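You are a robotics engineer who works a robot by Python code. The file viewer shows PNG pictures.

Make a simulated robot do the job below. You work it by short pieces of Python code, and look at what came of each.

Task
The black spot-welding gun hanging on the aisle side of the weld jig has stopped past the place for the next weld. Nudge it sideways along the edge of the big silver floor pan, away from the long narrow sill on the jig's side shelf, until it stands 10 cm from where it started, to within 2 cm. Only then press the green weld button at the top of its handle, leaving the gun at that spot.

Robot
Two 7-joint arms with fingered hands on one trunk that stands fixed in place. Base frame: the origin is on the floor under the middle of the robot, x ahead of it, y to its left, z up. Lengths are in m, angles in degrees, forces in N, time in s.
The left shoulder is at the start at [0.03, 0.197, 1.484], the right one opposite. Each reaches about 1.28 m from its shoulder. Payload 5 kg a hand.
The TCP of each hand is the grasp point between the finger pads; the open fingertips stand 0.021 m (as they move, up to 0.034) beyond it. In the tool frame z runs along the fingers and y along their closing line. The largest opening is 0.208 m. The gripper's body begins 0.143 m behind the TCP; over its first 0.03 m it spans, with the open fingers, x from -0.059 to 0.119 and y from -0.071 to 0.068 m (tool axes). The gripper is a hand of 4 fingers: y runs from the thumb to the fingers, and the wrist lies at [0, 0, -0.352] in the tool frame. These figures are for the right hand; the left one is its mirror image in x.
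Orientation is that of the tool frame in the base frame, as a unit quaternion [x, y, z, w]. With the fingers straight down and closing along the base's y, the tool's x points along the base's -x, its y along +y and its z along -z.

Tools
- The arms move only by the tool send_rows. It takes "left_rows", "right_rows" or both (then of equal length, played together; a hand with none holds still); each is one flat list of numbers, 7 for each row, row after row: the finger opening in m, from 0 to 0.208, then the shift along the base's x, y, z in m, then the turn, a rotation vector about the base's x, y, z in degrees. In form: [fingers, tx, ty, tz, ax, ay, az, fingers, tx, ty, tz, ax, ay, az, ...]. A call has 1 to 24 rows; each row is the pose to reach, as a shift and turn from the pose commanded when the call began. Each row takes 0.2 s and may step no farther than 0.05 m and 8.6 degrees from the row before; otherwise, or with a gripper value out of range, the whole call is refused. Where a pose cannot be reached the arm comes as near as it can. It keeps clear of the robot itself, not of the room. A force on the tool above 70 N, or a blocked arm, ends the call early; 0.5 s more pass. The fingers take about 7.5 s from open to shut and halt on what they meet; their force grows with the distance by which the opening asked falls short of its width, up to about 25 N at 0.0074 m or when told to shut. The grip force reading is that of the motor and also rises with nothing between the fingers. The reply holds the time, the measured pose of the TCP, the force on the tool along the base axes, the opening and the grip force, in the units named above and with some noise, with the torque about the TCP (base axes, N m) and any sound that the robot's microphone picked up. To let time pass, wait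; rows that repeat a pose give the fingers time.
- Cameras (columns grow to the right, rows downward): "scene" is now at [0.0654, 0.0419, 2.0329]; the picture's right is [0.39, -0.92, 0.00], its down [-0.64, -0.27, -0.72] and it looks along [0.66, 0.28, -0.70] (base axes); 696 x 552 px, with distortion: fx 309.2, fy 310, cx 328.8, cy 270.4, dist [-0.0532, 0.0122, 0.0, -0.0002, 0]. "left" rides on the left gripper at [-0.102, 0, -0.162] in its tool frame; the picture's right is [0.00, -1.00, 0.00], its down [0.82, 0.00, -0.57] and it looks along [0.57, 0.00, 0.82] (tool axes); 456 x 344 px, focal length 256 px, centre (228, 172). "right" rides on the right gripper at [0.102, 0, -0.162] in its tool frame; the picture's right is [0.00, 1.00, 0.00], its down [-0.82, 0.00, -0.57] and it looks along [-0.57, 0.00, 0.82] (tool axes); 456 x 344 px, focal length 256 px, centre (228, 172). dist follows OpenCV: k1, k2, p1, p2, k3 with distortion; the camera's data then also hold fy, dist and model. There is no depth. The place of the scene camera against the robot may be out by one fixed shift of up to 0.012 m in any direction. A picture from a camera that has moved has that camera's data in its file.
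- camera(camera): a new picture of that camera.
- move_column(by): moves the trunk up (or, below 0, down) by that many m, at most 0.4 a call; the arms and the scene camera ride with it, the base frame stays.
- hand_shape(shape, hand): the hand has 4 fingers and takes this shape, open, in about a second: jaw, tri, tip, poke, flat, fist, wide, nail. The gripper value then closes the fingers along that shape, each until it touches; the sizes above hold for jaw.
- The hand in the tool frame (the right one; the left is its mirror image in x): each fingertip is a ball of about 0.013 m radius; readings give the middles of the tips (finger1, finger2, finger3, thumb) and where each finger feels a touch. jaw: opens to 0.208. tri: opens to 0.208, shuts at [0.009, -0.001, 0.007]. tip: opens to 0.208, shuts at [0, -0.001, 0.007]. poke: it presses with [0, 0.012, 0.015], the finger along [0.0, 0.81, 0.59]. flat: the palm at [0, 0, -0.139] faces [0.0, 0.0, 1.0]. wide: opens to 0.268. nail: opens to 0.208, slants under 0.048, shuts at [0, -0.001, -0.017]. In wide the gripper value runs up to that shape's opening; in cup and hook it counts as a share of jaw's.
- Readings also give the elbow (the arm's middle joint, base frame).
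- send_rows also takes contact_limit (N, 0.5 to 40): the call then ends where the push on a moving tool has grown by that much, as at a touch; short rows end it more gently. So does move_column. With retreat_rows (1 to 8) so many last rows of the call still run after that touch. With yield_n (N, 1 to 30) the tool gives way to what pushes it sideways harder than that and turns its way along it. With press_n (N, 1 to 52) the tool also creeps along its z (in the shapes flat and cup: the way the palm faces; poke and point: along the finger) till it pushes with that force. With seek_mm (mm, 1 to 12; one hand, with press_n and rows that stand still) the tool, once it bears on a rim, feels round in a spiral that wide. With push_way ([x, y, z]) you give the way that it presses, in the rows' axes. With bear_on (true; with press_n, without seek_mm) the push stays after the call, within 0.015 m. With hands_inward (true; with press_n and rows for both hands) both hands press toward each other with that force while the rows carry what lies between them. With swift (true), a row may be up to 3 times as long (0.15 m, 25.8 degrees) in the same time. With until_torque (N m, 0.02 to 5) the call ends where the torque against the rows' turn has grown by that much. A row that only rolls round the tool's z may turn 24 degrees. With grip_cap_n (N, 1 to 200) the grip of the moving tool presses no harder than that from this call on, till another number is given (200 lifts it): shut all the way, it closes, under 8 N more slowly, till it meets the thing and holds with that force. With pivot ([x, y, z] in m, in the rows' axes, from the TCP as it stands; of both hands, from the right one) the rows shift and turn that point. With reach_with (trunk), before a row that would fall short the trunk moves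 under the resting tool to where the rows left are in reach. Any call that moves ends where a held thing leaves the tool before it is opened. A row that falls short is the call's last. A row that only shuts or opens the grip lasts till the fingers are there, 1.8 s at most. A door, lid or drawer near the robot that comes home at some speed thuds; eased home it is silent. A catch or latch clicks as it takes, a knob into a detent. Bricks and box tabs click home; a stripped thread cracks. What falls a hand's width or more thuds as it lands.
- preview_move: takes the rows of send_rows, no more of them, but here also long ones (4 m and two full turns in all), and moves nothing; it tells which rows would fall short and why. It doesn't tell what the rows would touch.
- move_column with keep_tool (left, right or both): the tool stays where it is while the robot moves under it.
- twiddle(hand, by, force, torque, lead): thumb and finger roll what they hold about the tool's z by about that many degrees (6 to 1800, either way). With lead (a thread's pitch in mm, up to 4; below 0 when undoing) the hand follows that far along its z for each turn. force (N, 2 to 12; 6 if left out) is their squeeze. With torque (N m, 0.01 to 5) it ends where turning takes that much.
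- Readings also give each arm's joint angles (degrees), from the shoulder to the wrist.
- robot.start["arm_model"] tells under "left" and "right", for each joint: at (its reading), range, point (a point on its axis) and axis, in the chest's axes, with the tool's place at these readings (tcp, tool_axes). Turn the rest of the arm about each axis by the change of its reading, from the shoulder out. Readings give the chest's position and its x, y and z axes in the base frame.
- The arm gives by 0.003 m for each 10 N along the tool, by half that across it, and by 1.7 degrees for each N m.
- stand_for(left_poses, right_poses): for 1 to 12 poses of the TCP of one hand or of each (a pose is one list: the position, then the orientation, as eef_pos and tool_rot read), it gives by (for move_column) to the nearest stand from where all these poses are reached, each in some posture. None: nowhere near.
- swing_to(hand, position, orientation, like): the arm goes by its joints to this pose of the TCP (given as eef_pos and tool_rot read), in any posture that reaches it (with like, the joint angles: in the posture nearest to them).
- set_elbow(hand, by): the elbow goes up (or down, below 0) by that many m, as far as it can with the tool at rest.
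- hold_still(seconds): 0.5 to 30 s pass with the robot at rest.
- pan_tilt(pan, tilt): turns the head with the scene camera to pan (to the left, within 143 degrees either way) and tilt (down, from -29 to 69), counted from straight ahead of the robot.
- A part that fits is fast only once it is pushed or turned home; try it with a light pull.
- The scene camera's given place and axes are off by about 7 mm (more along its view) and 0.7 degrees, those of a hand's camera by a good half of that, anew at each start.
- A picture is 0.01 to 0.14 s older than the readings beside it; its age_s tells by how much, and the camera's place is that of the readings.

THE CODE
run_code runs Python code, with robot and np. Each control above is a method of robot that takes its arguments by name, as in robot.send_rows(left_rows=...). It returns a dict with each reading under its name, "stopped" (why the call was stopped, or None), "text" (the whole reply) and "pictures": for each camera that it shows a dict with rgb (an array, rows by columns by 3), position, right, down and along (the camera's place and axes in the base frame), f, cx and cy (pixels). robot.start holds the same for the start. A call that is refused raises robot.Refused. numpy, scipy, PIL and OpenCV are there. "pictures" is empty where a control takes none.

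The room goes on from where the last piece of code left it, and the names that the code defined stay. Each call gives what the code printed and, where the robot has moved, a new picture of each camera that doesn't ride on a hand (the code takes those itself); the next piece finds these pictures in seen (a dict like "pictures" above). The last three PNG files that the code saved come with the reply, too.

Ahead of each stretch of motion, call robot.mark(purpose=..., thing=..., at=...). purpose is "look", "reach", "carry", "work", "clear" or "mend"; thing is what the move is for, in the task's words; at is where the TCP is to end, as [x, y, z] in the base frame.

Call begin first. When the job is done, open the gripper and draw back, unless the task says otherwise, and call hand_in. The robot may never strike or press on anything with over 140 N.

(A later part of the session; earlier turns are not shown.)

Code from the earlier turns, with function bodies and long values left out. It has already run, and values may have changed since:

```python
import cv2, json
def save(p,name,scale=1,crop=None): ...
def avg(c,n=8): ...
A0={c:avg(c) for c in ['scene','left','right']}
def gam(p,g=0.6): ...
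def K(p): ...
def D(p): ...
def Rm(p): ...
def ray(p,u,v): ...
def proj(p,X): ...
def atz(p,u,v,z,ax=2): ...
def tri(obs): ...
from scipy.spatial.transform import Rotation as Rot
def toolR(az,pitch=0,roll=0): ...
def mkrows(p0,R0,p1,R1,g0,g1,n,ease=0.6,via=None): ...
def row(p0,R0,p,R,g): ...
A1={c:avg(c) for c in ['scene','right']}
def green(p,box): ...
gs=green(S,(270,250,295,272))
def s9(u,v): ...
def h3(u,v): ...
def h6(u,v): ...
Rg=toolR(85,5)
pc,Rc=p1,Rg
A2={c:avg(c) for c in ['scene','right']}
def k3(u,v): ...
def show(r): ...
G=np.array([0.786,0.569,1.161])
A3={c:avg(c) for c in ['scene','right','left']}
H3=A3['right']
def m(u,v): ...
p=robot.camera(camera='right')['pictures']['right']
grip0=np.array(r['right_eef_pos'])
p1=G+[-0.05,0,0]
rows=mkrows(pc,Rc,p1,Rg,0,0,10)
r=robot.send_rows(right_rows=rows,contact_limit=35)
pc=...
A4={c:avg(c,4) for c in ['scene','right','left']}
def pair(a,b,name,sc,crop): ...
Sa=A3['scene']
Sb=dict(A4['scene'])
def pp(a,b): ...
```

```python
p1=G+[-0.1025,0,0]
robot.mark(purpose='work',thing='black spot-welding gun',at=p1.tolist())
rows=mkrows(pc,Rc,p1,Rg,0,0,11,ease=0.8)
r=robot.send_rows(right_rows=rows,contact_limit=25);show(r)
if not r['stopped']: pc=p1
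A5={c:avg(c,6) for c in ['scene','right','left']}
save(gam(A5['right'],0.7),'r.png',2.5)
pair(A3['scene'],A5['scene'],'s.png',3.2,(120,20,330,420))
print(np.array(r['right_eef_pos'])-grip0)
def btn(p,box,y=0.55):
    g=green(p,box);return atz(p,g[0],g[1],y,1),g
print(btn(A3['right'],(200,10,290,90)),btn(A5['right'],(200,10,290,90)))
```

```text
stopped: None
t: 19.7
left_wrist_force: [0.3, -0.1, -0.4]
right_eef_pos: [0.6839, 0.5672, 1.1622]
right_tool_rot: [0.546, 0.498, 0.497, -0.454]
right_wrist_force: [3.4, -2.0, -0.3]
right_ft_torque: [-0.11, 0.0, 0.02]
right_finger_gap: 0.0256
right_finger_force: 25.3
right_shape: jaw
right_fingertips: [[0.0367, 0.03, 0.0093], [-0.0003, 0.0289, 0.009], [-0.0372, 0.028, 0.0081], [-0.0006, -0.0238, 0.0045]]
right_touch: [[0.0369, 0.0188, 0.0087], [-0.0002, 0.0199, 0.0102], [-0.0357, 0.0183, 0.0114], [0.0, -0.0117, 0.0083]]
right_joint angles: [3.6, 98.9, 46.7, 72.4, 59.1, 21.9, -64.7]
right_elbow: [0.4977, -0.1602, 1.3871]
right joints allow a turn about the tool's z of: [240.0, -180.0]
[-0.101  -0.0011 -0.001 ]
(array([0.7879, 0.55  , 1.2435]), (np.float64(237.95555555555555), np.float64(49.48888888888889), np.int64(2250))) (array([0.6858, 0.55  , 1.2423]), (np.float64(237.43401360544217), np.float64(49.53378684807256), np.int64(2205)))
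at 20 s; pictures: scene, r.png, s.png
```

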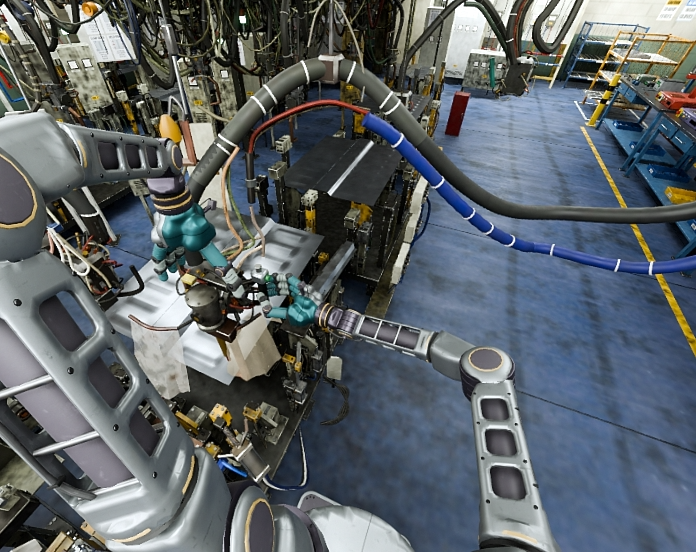

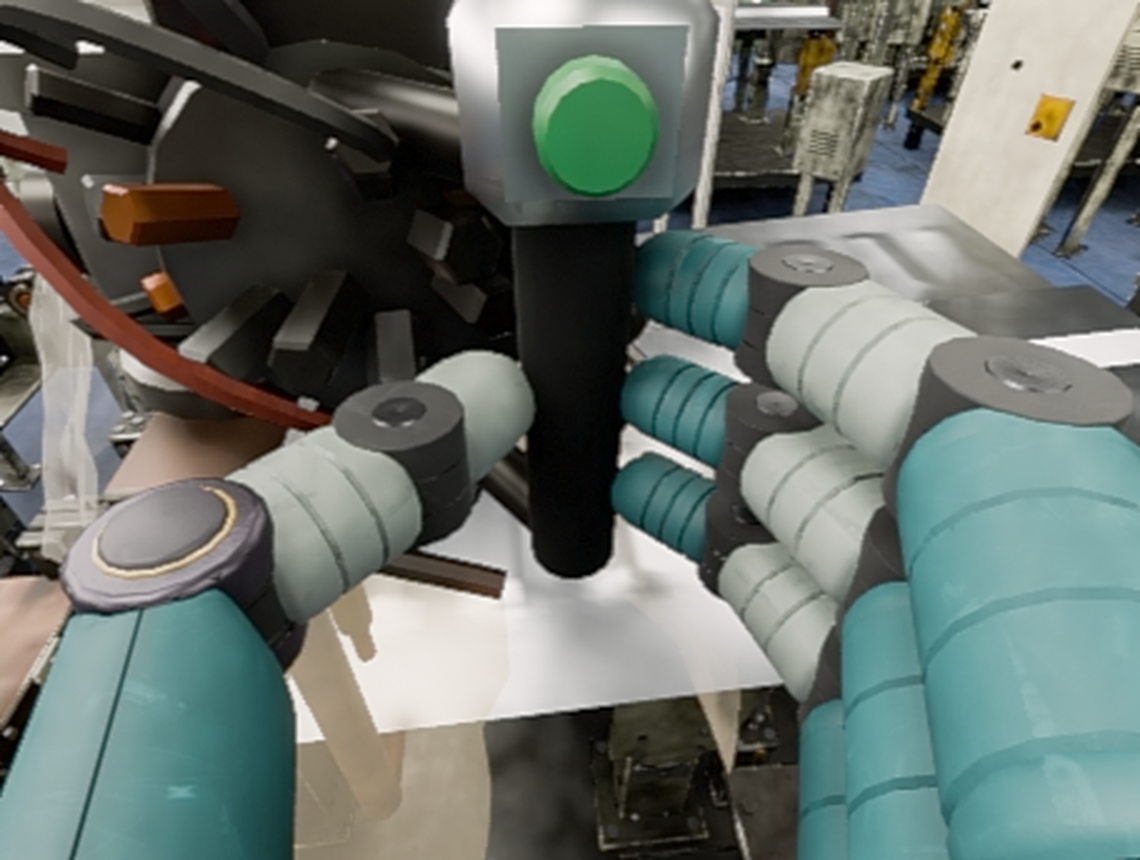

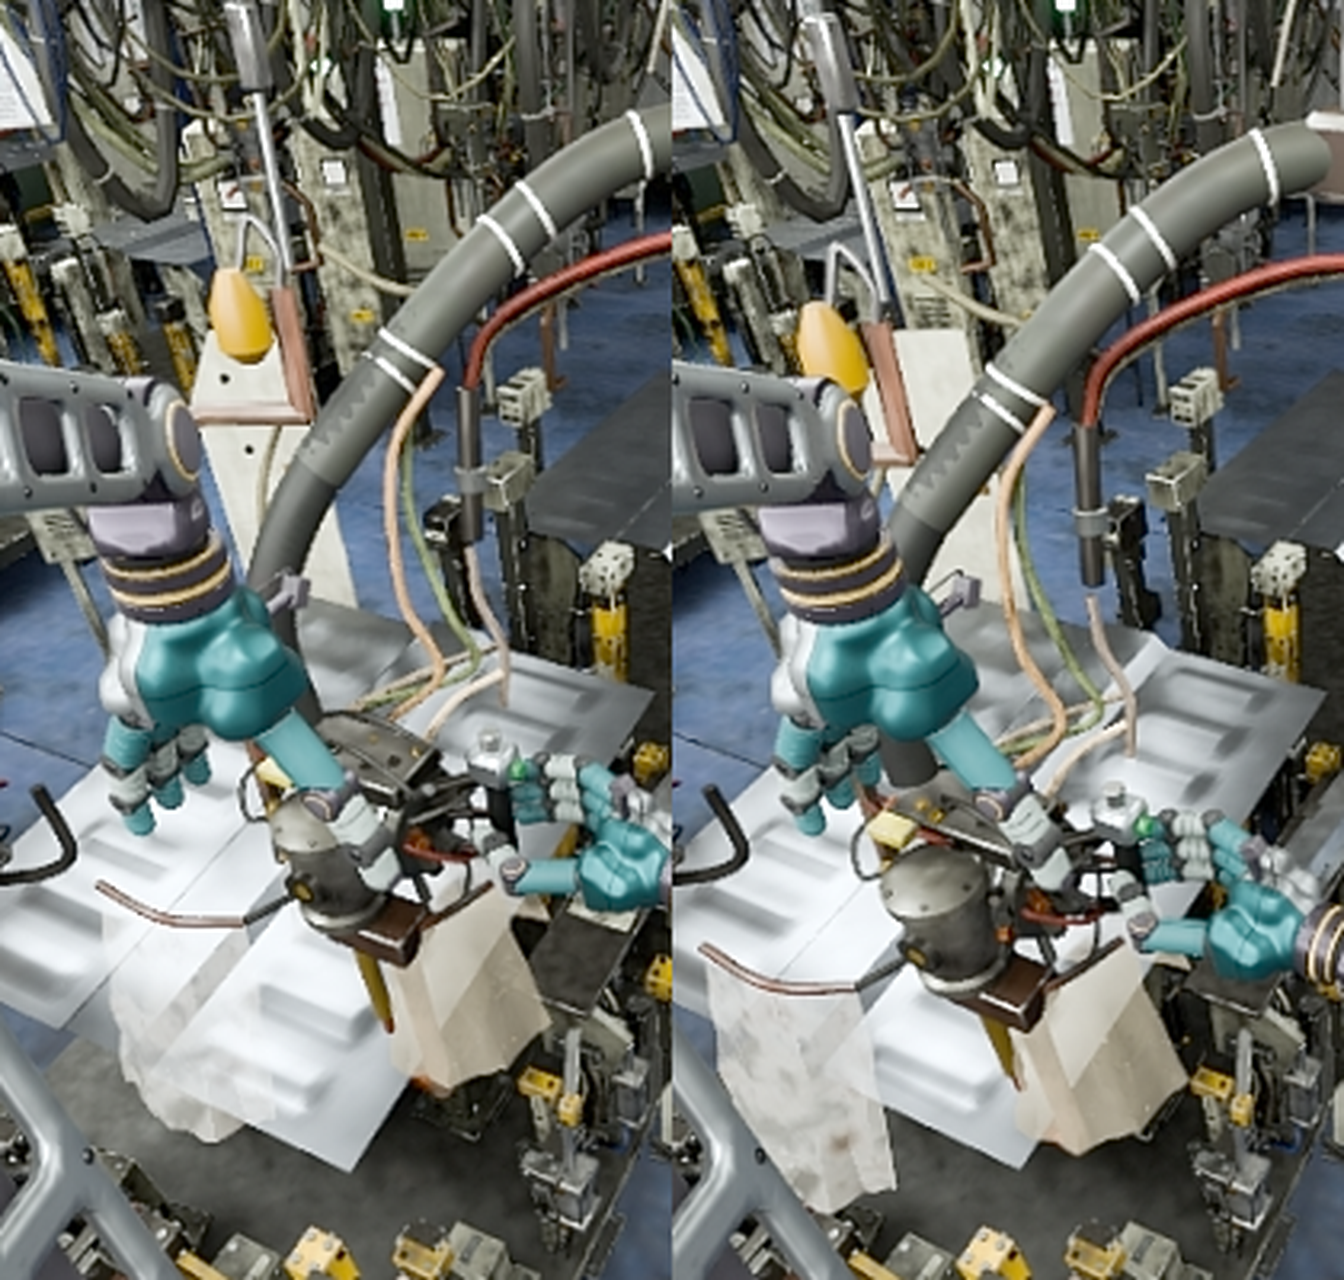

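```python
robot.mark(purpose='clear',thing='handle of the black spot-welding gun',at=pc.tolist())
r=robot.send_rows(right_rows=[0.052,0,0,0,0,0,0]);show(r)
A6={c:avg(c,4) for c in ['scene','right','left']}
b=btn(A6['right'],(200,10,290,90));print(b)
if abs(b[0][0]-0.688)<0.006 and r['right_finger_gap']>0.045:
    p1=np.array([0.681,0.470,1.248]);R1=toolR(90,5)
    robot.mark(purpose='reach',thing='green weld button',at=p1.tolist())
    rows=mkrows(pc,Rc,p1,R1,0.052,0.052,9,via=[0.677,0.465,1.165])
    r=robot.send_rows(right_rows=rows);show(r)
    pc,Rc=p1,R1
    A7={c:avg(c,4) for c in ['right']}
    r=robot.hand_shape(shape='poke',hand='right');show(r)
A8={c:avg(c,6) for c in ['scene','right','left']}
save(gam(A8['right'],0.7),'r.png',2.5)
save(gam(A8['scene'],0.6),'s.png',9,(220,220,340,340))
```

```text
stopped: None
t: 21.9
left_wrist_force: [0.4, 0.7, 0.8]
left_mean force: [0.08, -0.12, -0.12]
right_eef_pos: [0.6843, 0.5654, 1.1631]
right_tool_rot: [0.545, 0.498, 0.498, -0.456]
right_wrist_force: [-0.5, -0.2, 0.7]
right_mean force: [0.58, -0.08, 0.59]
right_ft_torque: [-0.01, -0.02, 0.0]
right_finger_gap: 0.0515
right_finger_force: 0.0
right_shape: jaw
right_fingertips: [[0.0376, 0.0396, 0.0091], [-0.0001, 0.0384, 0.009], [-0.037, 0.0389, 0.0082], [0.0, -0.0414, 0.0062]]
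right_joint angles: [3.5, 98.8, 46.4, 72.1, 58.9, 22.5, -64.2]
right_elbow: [0.4992, -0.1591, 1.3857]
right joints allow a turn about the tool's z of: [240.0, -180.0]
(array([0.6871, 0.55  , 1.2425]), (np.float64(235.23540229885057), np.float64(48.338850574712644), np.int64(2175)))
stopped: None
t: 24.1
left_wrist_force: [0.0, -0.1, 0.0]
right_eef_pos: [0.6778, 0.4698, 1.2505]
right_tool_rot: [0.524, 0.521, 0.477, -0.477]
right_wrist_force: [0.8, 0.3, -0.1]
right_ft_torque: [0.01, 0.0, 0.08]
right_finger_gap: 0.0516
right_finger_force: 0.1
right_shape: jaw
right_fingertips: [[0.0376, 0.0396, 0.0091], [-0.0001, 0.0384, 0.009], [-0.037, 0.0389, 0.0082], [0.0, -0.0414, 0.0062]]
right_joint angles: [8.6, 83.7, 42.0, 84.1, 55.5, 28.4, -54.3]
right_elbow: [0.5074, -0.2444, 1.489]
right joints allow a turn about the tool's z of: [230.0, -200.0]
stopped: None
t: 25.7
left_wrist_force: [-0.5, -1.6, 0.8]
right_eef_pos: [0.678, 0.4694, 1.2506]
right_tool_rot: [0.523, 0.519, 0.478, -0.477]
right_wrist_force: [0.2, 0.1, -0.1]
right_ft_torque: [0.0, 0.02, -0.01]
right_finger_gap: 0.0
right_finger_force: 0.1
right_shape: poke
right_fingertips: [[0.0369, 0.0155, -0.0517], [0.0001, 0.0221, -0.0469], [-0.0371, 0.0146, -0.0514], [-0.0001, 0.0056, 0.0011]]
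right_joint angles: [8.7, 83.9, 42.2, 84.1, 55.5, 28.5, -54.5]
right_elbow: [0.5075, -0.2454, 1.4861]
at 26 s; pictures: scene, r.png, s.png
```

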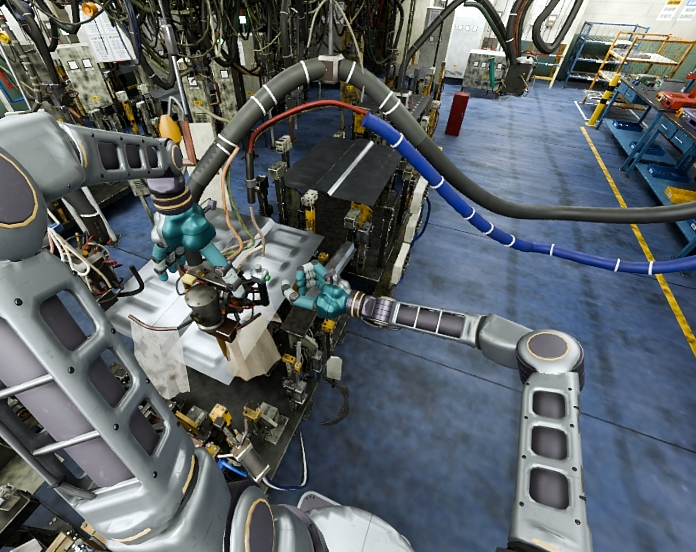

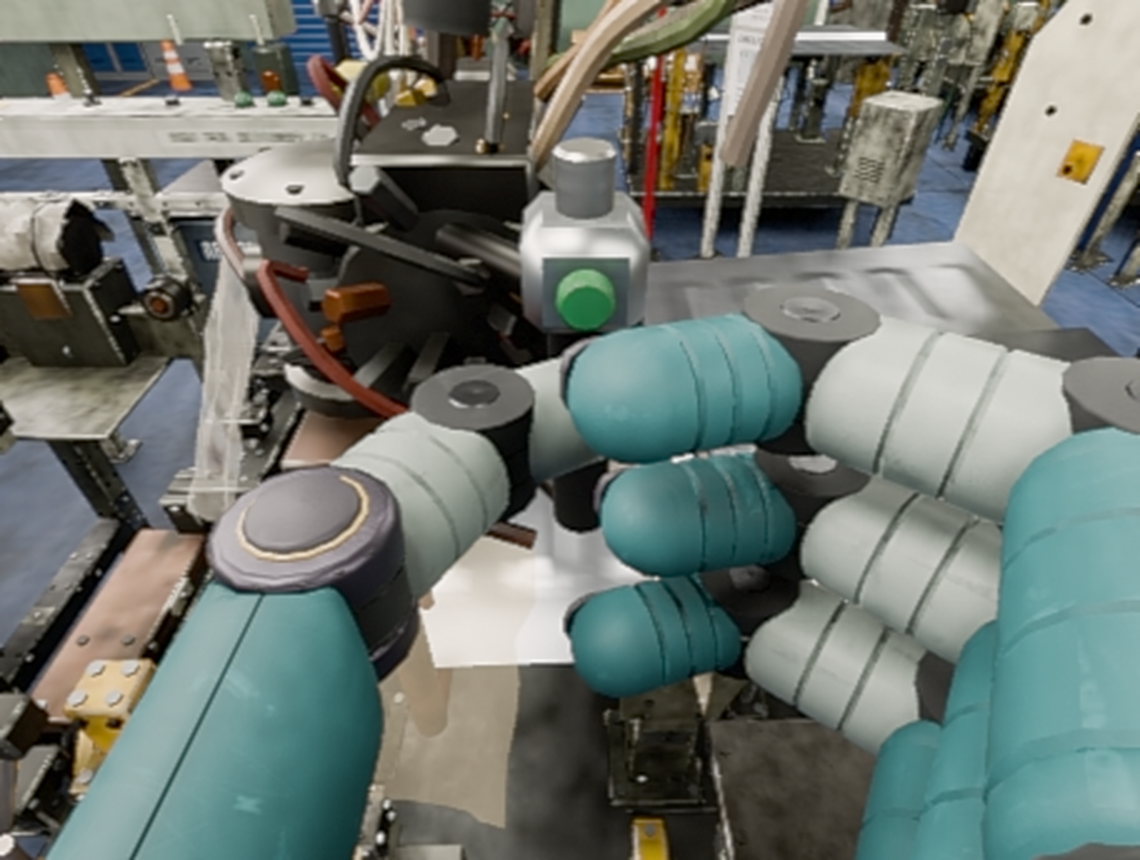

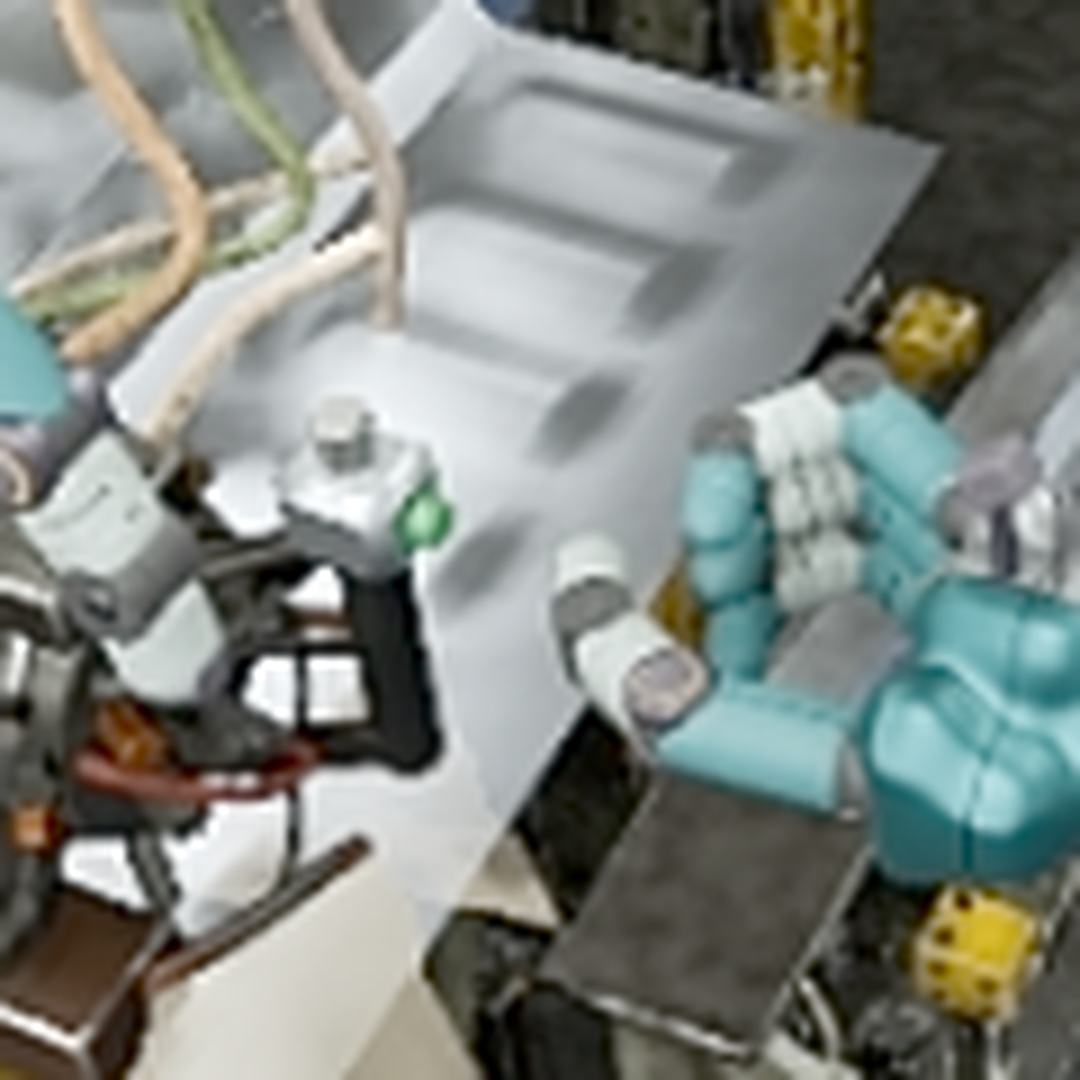

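```python
H6=A6['right'];H8=A8['right']
save(gam(H8,0.9),'r.png',14,(205,90,265,140))
save(gam(H6,0.9),'r6.png',7,(185,0,295,100))
def face(p,box):
    x0,y0,x1,y1=box
    a=np.asarray(p['rgb'],float)[y0:y1,x0:x1]
    a=cv2.resize(a,None,fx=4,fy=4,interpolation=cv2.INTER_CUBIC)
    g=a[...,1]-np.maximum(a[...,0],a[...,2]);mk=g>0.5*np.percentile(g,98)
    ys,xs=np.nonzero(mk)
    return (xs.min()/4+x0-.5,(xs.max()+1)/4+x0-.5,ys.min()/4+y0-.5,(ys.max()+1)/4+y0-.5)
f6=face(H6,(200,10,290,90));f8=face(H8,(218,102,250,133));print(f6,f8)
print('face bottom',tri([(H6,(f6[0]+f6[1])/2,f6[3]),(H8,(f8[0]+f8[1])/2,f8[3])]))
print('back top',tri([(H6,(f6[0]+f6[1])/2,f6[2]),(H8,(f8[0]+f8[1])/2,f8[2])]))
g8=green(H8,(218,102,250,133));gs8=green(A8['scene'],(258,268,275,285));print(gs8)
print(tri([(H8,*g8[:2]),(A8['scene'],*gs8[:2])]))
print('scene shift',atz(A8['scene'],*gs8[:2],1.245)-atz(A1['scene'],*gs[:2],1.245))
print('thumb',np.array(r['right_eef_pos'])+Rot.from_quat(r['right_tool_rot']).apply(r['right_fingertips'][3]))
```

```text
(np.float64(210.25), np.float64(260.75), np.float64(20.5), np.float64(75.75)) (np.float64(222.0), np.float64(245.25), np.float64(106.75), np.float64(131.0))
face bottom (array([0.6856, 0.5394, 1.2331]), [0.0006638731500687818, 0.0006638731500691167])
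back top (array([0.6859, 0.548 , 1.2552]), [0.0009394975789648877, 0.0009394975789648654])
(np.float64(266.71875), np.float64(277.4375), np.int64(32))
(array([0.6857, 0.5424, 1.2465]), [0.0013402365721253146, 0.0013402365721255328])
scene shift [-0.1007  0.0019  0.    ]
thumb [0.6836 0.4705 1.2504]
at 26 s; pictures: r.png, r6.png
```

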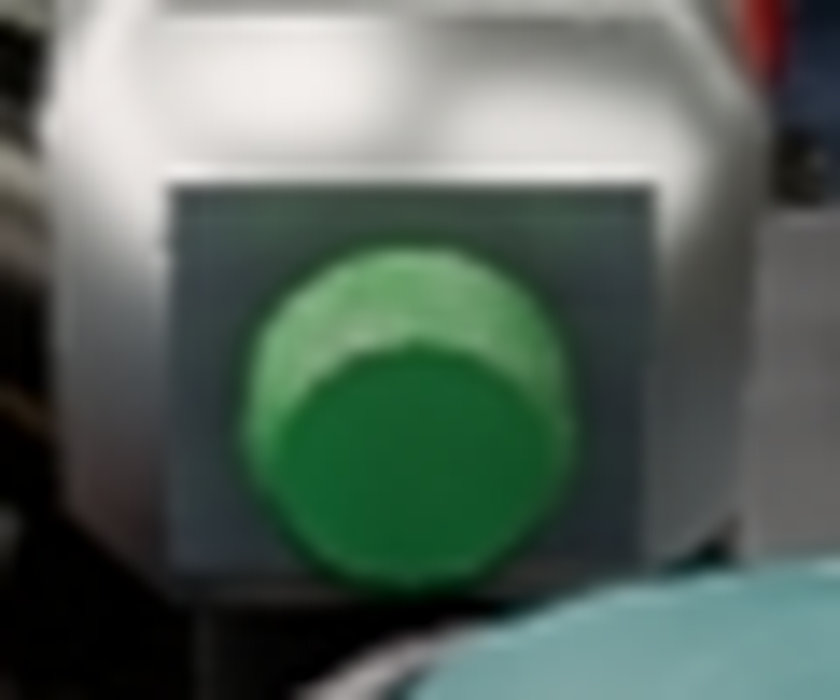

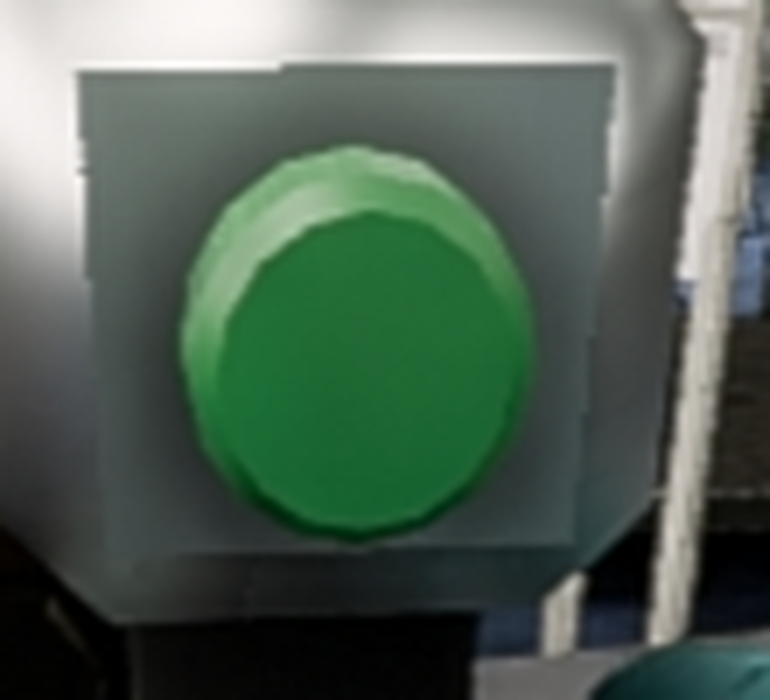

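```python
F,e=tri([(H8,205+415/14-.5,90+462/14-.5),(H6,185+372/7-.5,370/7-.5)]);print(F,e)
robot.mark(purpose='work',thing='green weld button',at=[0.680,0.528,1.2445])
rows=[]
for dy,s in [(0.012,0.4),(0.026,0.8),(0.040,1),(0.045,1),(0.048,1),(0.050,1),(0.052,1),(0.054,1),(0.056,1),(0.058,1),(0.060,1),(0.062,1)]:
    rows+=[0,0.002*s,dy,-0.006*s,0,0,0]
r=robot.send_rows(right_rows=rows,contact_limit=3);show(r)
def thumb(r):return np.array(r['right_eef_pos'])+Rot.from_quat(r['right_tool_rot']).apply(r['right_fingertips'][3])
print(thumb(r))
A9={c:avg(c,4) for c in ['scene','right','left']}
save(gam(A9['right'],0.7),'r.png',2.5)
save(gam(A9['scene'],0.6),'s.png',9,(220,220,340,340))
pair(A8['left'],A9['left'],'l.png',2.5,(0,0,280,200))
```

```text
[0.6859 0.5357 1.2447] [0.00067871295224799, 0.0006787129522479818]
stopped: stopped in row 10 (right hand): the force on the tool changed by as much as was asked; the commanded pose now lies on the row's line, as far along as the tool got
t: 29.2
left_wrist_force: [0.0, 0.6, 0.2]
right_eef_pos: [0.681, 0.5226, 1.2443]
right_tool_rot: [0.522, 0.52, 0.478, -0.479]
right_wrist_force: [-0.6, -2.4, 0.8]
right_ft_torque: [0.03, 0.03, 0.03]
right_finger_gap: 0.0
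right_finger_force: 0.1
right_shape: poke
right_fingertips: [[0.0373, 0.0173, -0.0526], [0.0006, 0.018, -0.053], [-0.0372, 0.0178, -0.0522], [0.0002, 0.0007, 0.006]]
right_touch: [-, -, -, [0.0089, 0.0066, 0.0229]]
right_joint angles: [3.8, 87.5, 42.6, 78.1, 55.4, 27.8, -53.2]
right_elbow: [0.5067, -0.195, 1.4688]
right joints allow a turn about the tool's z of: [230.0, -200.0]
heard: click
stopped in row 10 (right hand): the force on the tool changed by as much as was asked; the commanded pose now lies on the row's line, as far along as the tool got
[0.6817 0.5286 1.244 ]
at 29 s; pictures: scene, r.png, s.png, l.png
```

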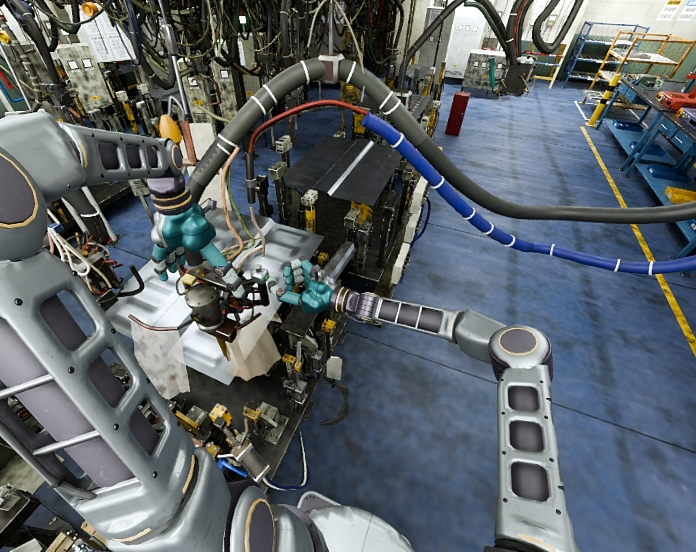

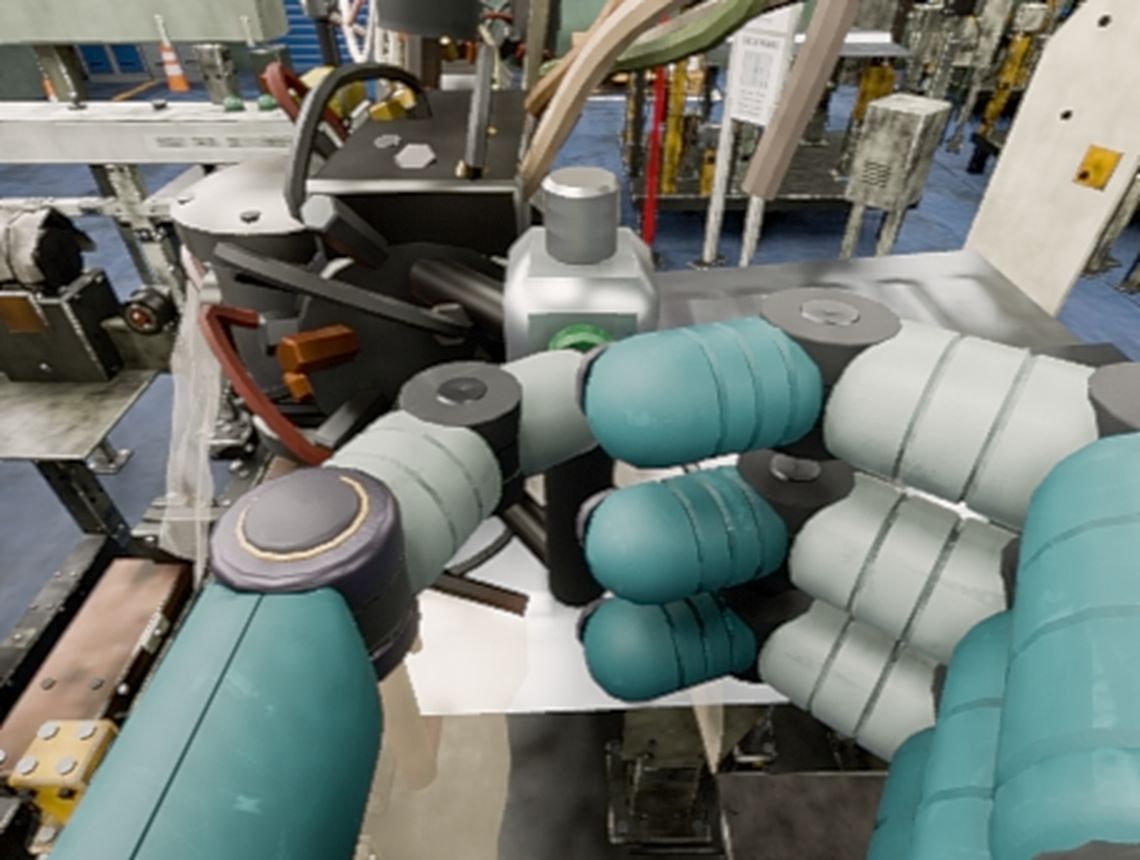

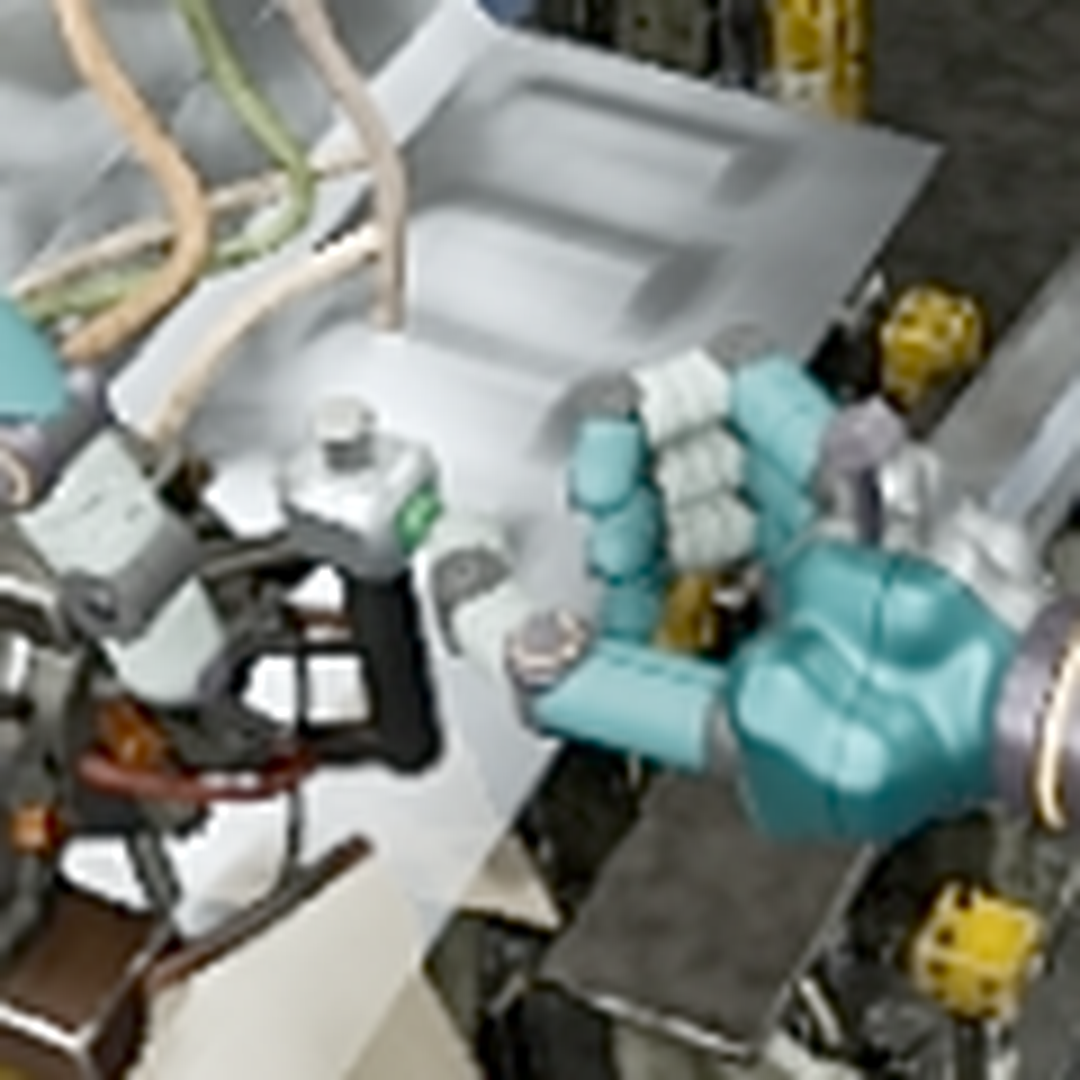

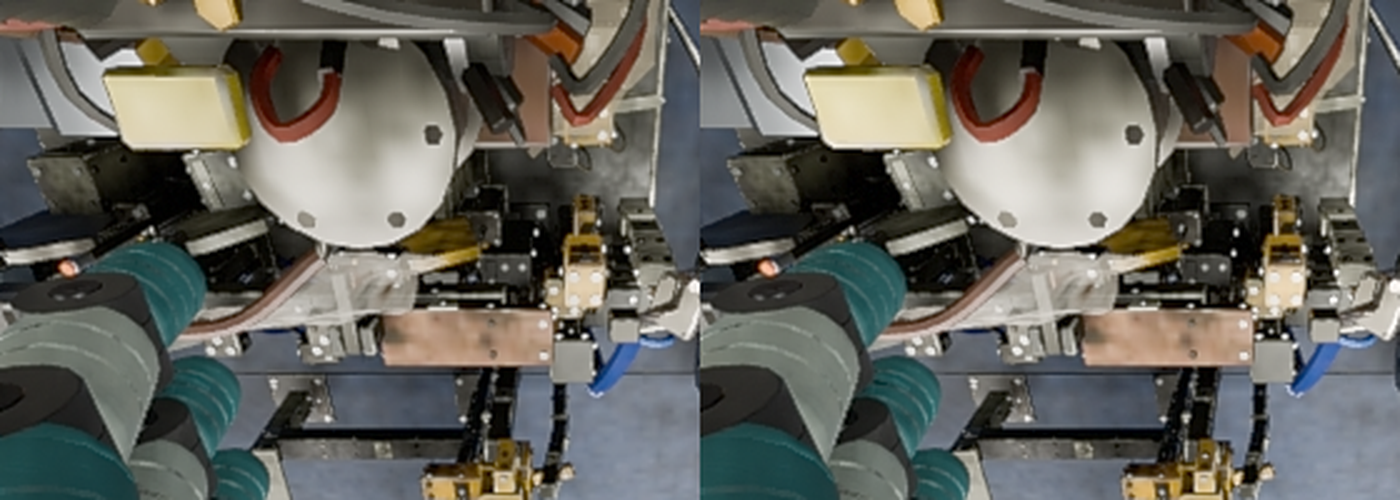

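```python
robot.mark(purpose='clear',thing='green weld button',at=[0.683,0.39,1.255])
I=Rot.identity()
r=robot.send_rows(right_rows=mkrows([0,0,0],I,[0,-0.135,0.012],I,0,0,7));show(r)
r=robot.hand_shape(shape='jaw',hand='right');show(r)
A10={c:avg(c,6) for c in ['scene','right','left']}
gs10=green(A10['scene'],(258,268,275,285))
print('scene shift',atz(A10['scene'],*gs10[:2],1.245)-atz(A1['scene'],*gs[:2],1.245))
u,v=proj(A10['right'],[0.686,0.542,1.245])[0].astype(int)
print(btn(A10['right'],(u-16,v-16,u+16,v+16),0.542),btn(A2['right'],(215,10,260,60),0.542))
save(gam(A10['right'],0.7),'r.png',2.5)
pair(A0['scene'],A10['scene'],'s.png',2.6,(100,20,380,450))
pair(A8['left'],A10['left'],'l.png',2.5,(0,0,280,200))
```

```text
stopped: None
t: 31.1
left_wrist_force: [0.7, 0.2, -0.9]
right_eef_pos: [0.6811, 0.3867, 1.2562]
right_tool_rot: [0.524, 0.519, 0.478, -0.477]
right_wrist_force: [1.5, 0.0, -0.9]
right_ft_torque: [0.0, 0.02, 0.03]
right_finger_gap: 0.0
right_finger_force: 0.1
right_shape: poke
right_fingertips: [[0.0373, 0.0173, -0.0526], [0.0006, 0.018, -0.053], [-0.0372, 0.0178, -0.0522], [-0.0004, 0.0003, 0.0063]]
right_joint angles: [15.7, 79.0, 41.3, 90.2, 52.9, 31.3, -53.5]
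right_elbow: [0.4988, -0.3083, 1.5056]
right joints allow a turn about the tool's z of: [230.0, -200.0]
stopped: None
t: 32.0
left_wrist_force: [0.2, 0.7, -0.1]
right_eef_pos: [0.6812, 0.3868, 1.256]
right_tool_rot: [0.522, 0.52, 0.477, -0.479]
right_wrist_force: [-0.3, -1.1, 0.0]
right_ft_torque: [0.01, 0.02, 0.0]
right_finger_gap: 0.2069
right_finger_force: 0.1
right_shape: jaw
right_fingertips: [[0.0371, 0.1144, 0.0088], [0.0002, 0.114, 0.0096], [-0.0369, 0.1148, 0.0091], [0.0002, -0.1133, 0.0085]]
right_joint angles: [15.6, 79.0, 41.1, 90.0, 52.8, 31.6, -53.3]
right_elbow: [0.4988, -0.3083, 1.5056]
scene shift [-0.1015  0.0015  0.    ]
(array([0.6831, 0.542 , 1.2447]), (np.float64(230.3918918918919), np.float64(91.54729729729729), np.int64(296))) (array([0.7864, 0.542 , 1.2461]), (np.float64(236.34945054945055), np.float64(34.05384615384615), np.int64(910)))
at 32 s; pictures: scene, r.png, s.png, l.png
```

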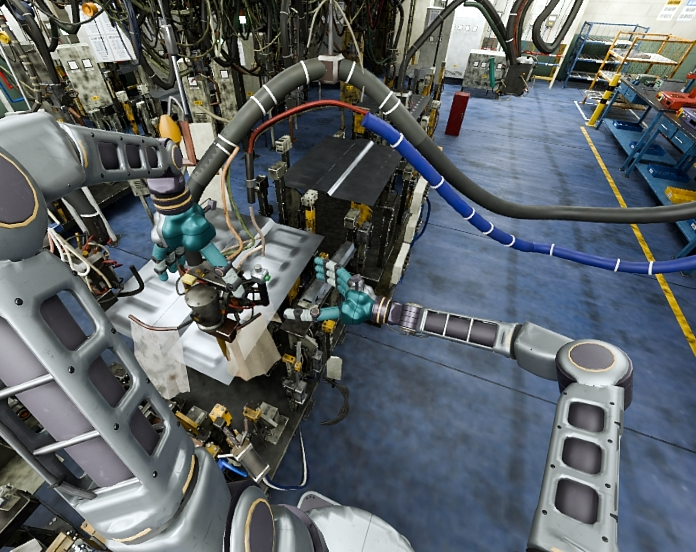

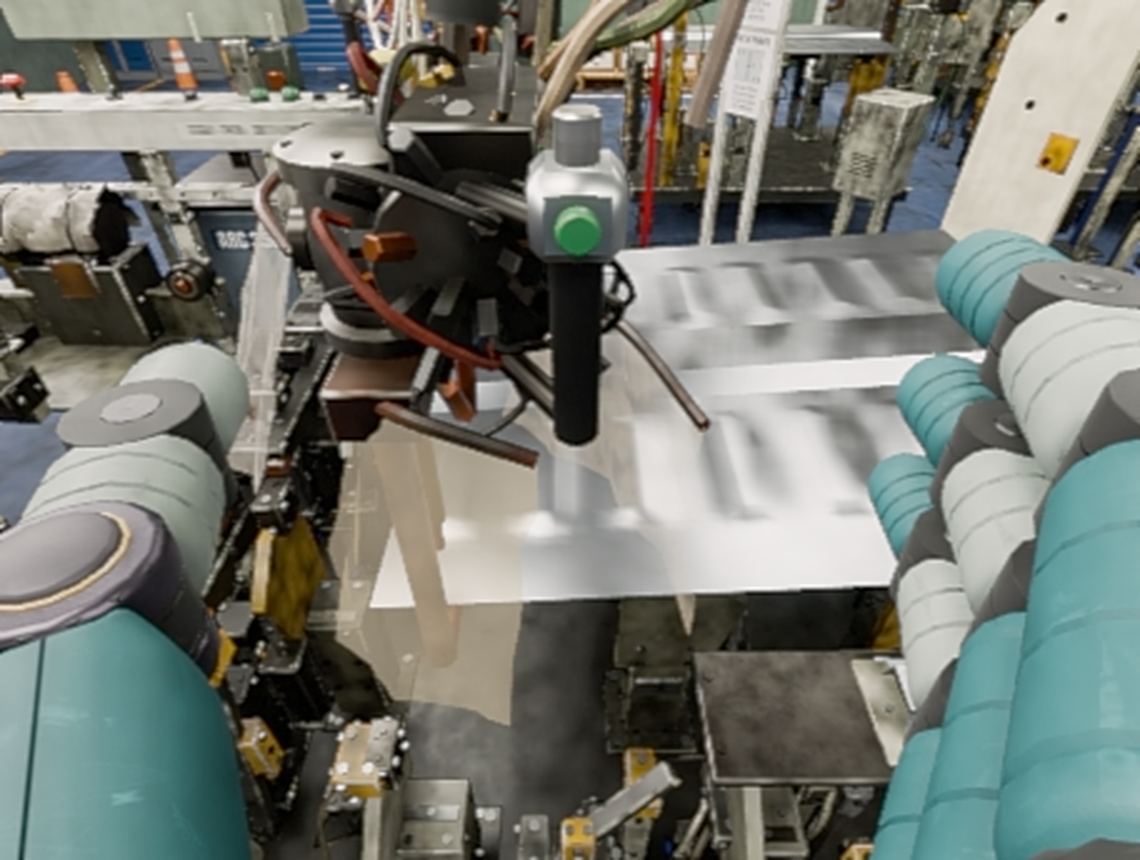

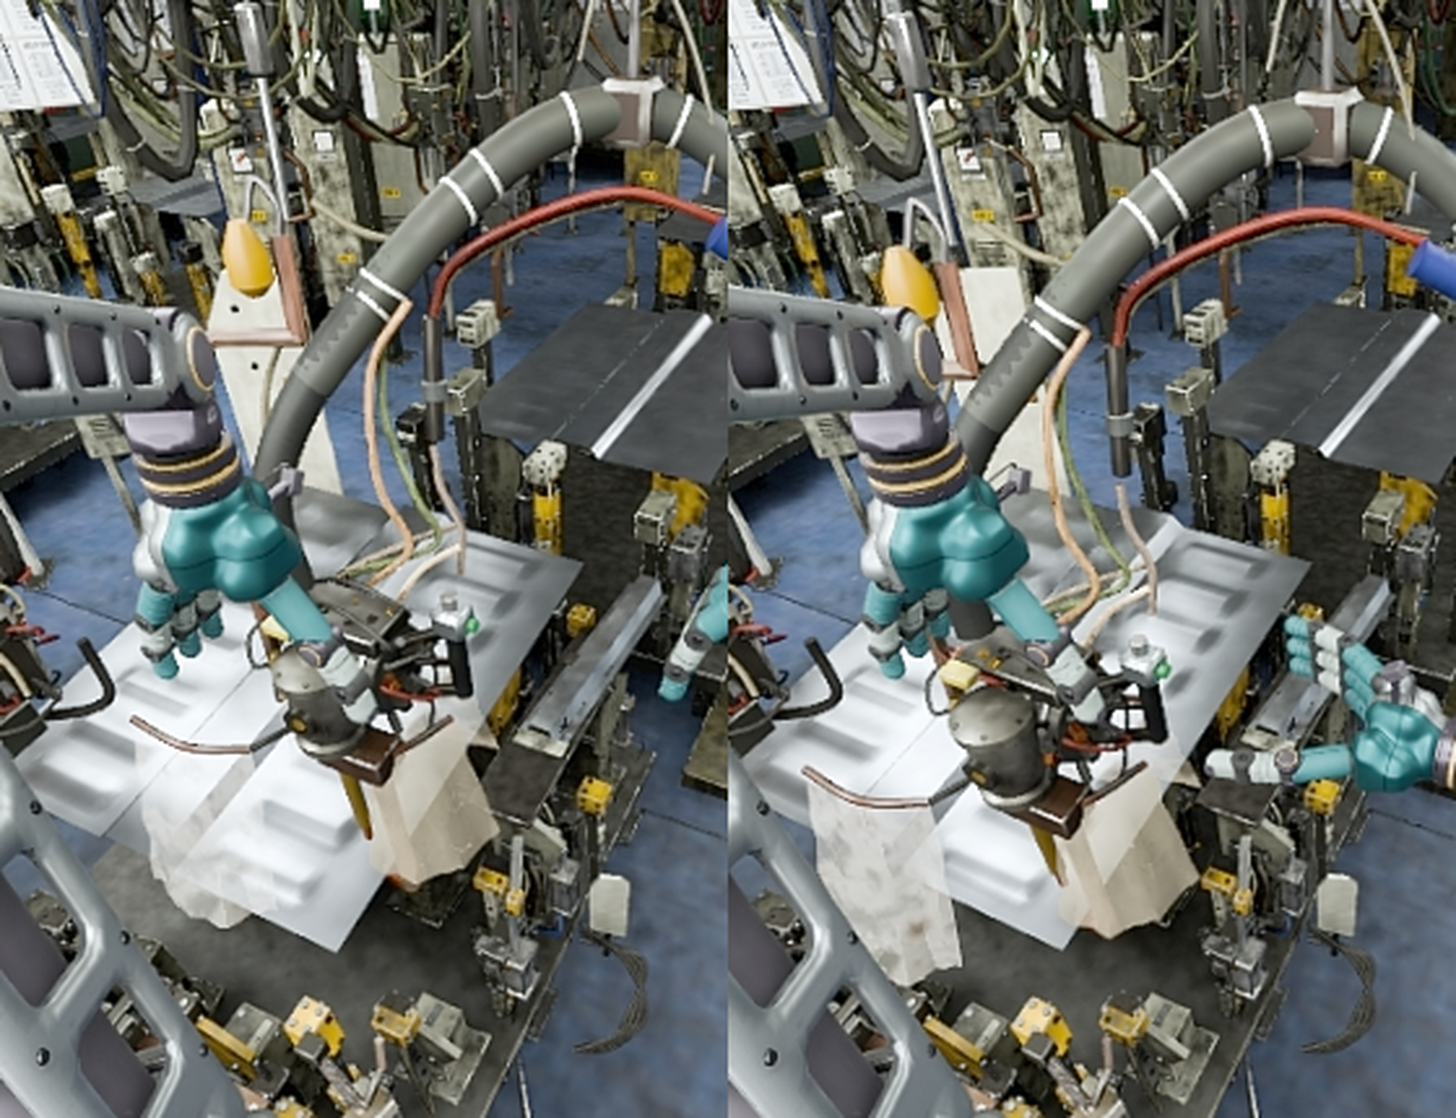

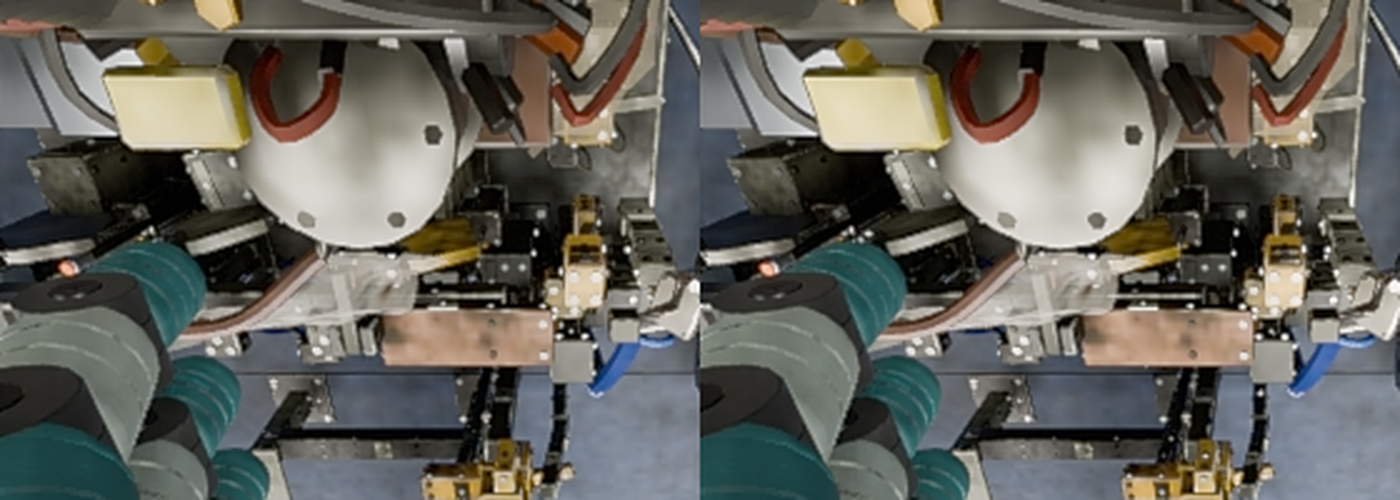

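Request:
hand_in()

```text
Handed in.
```

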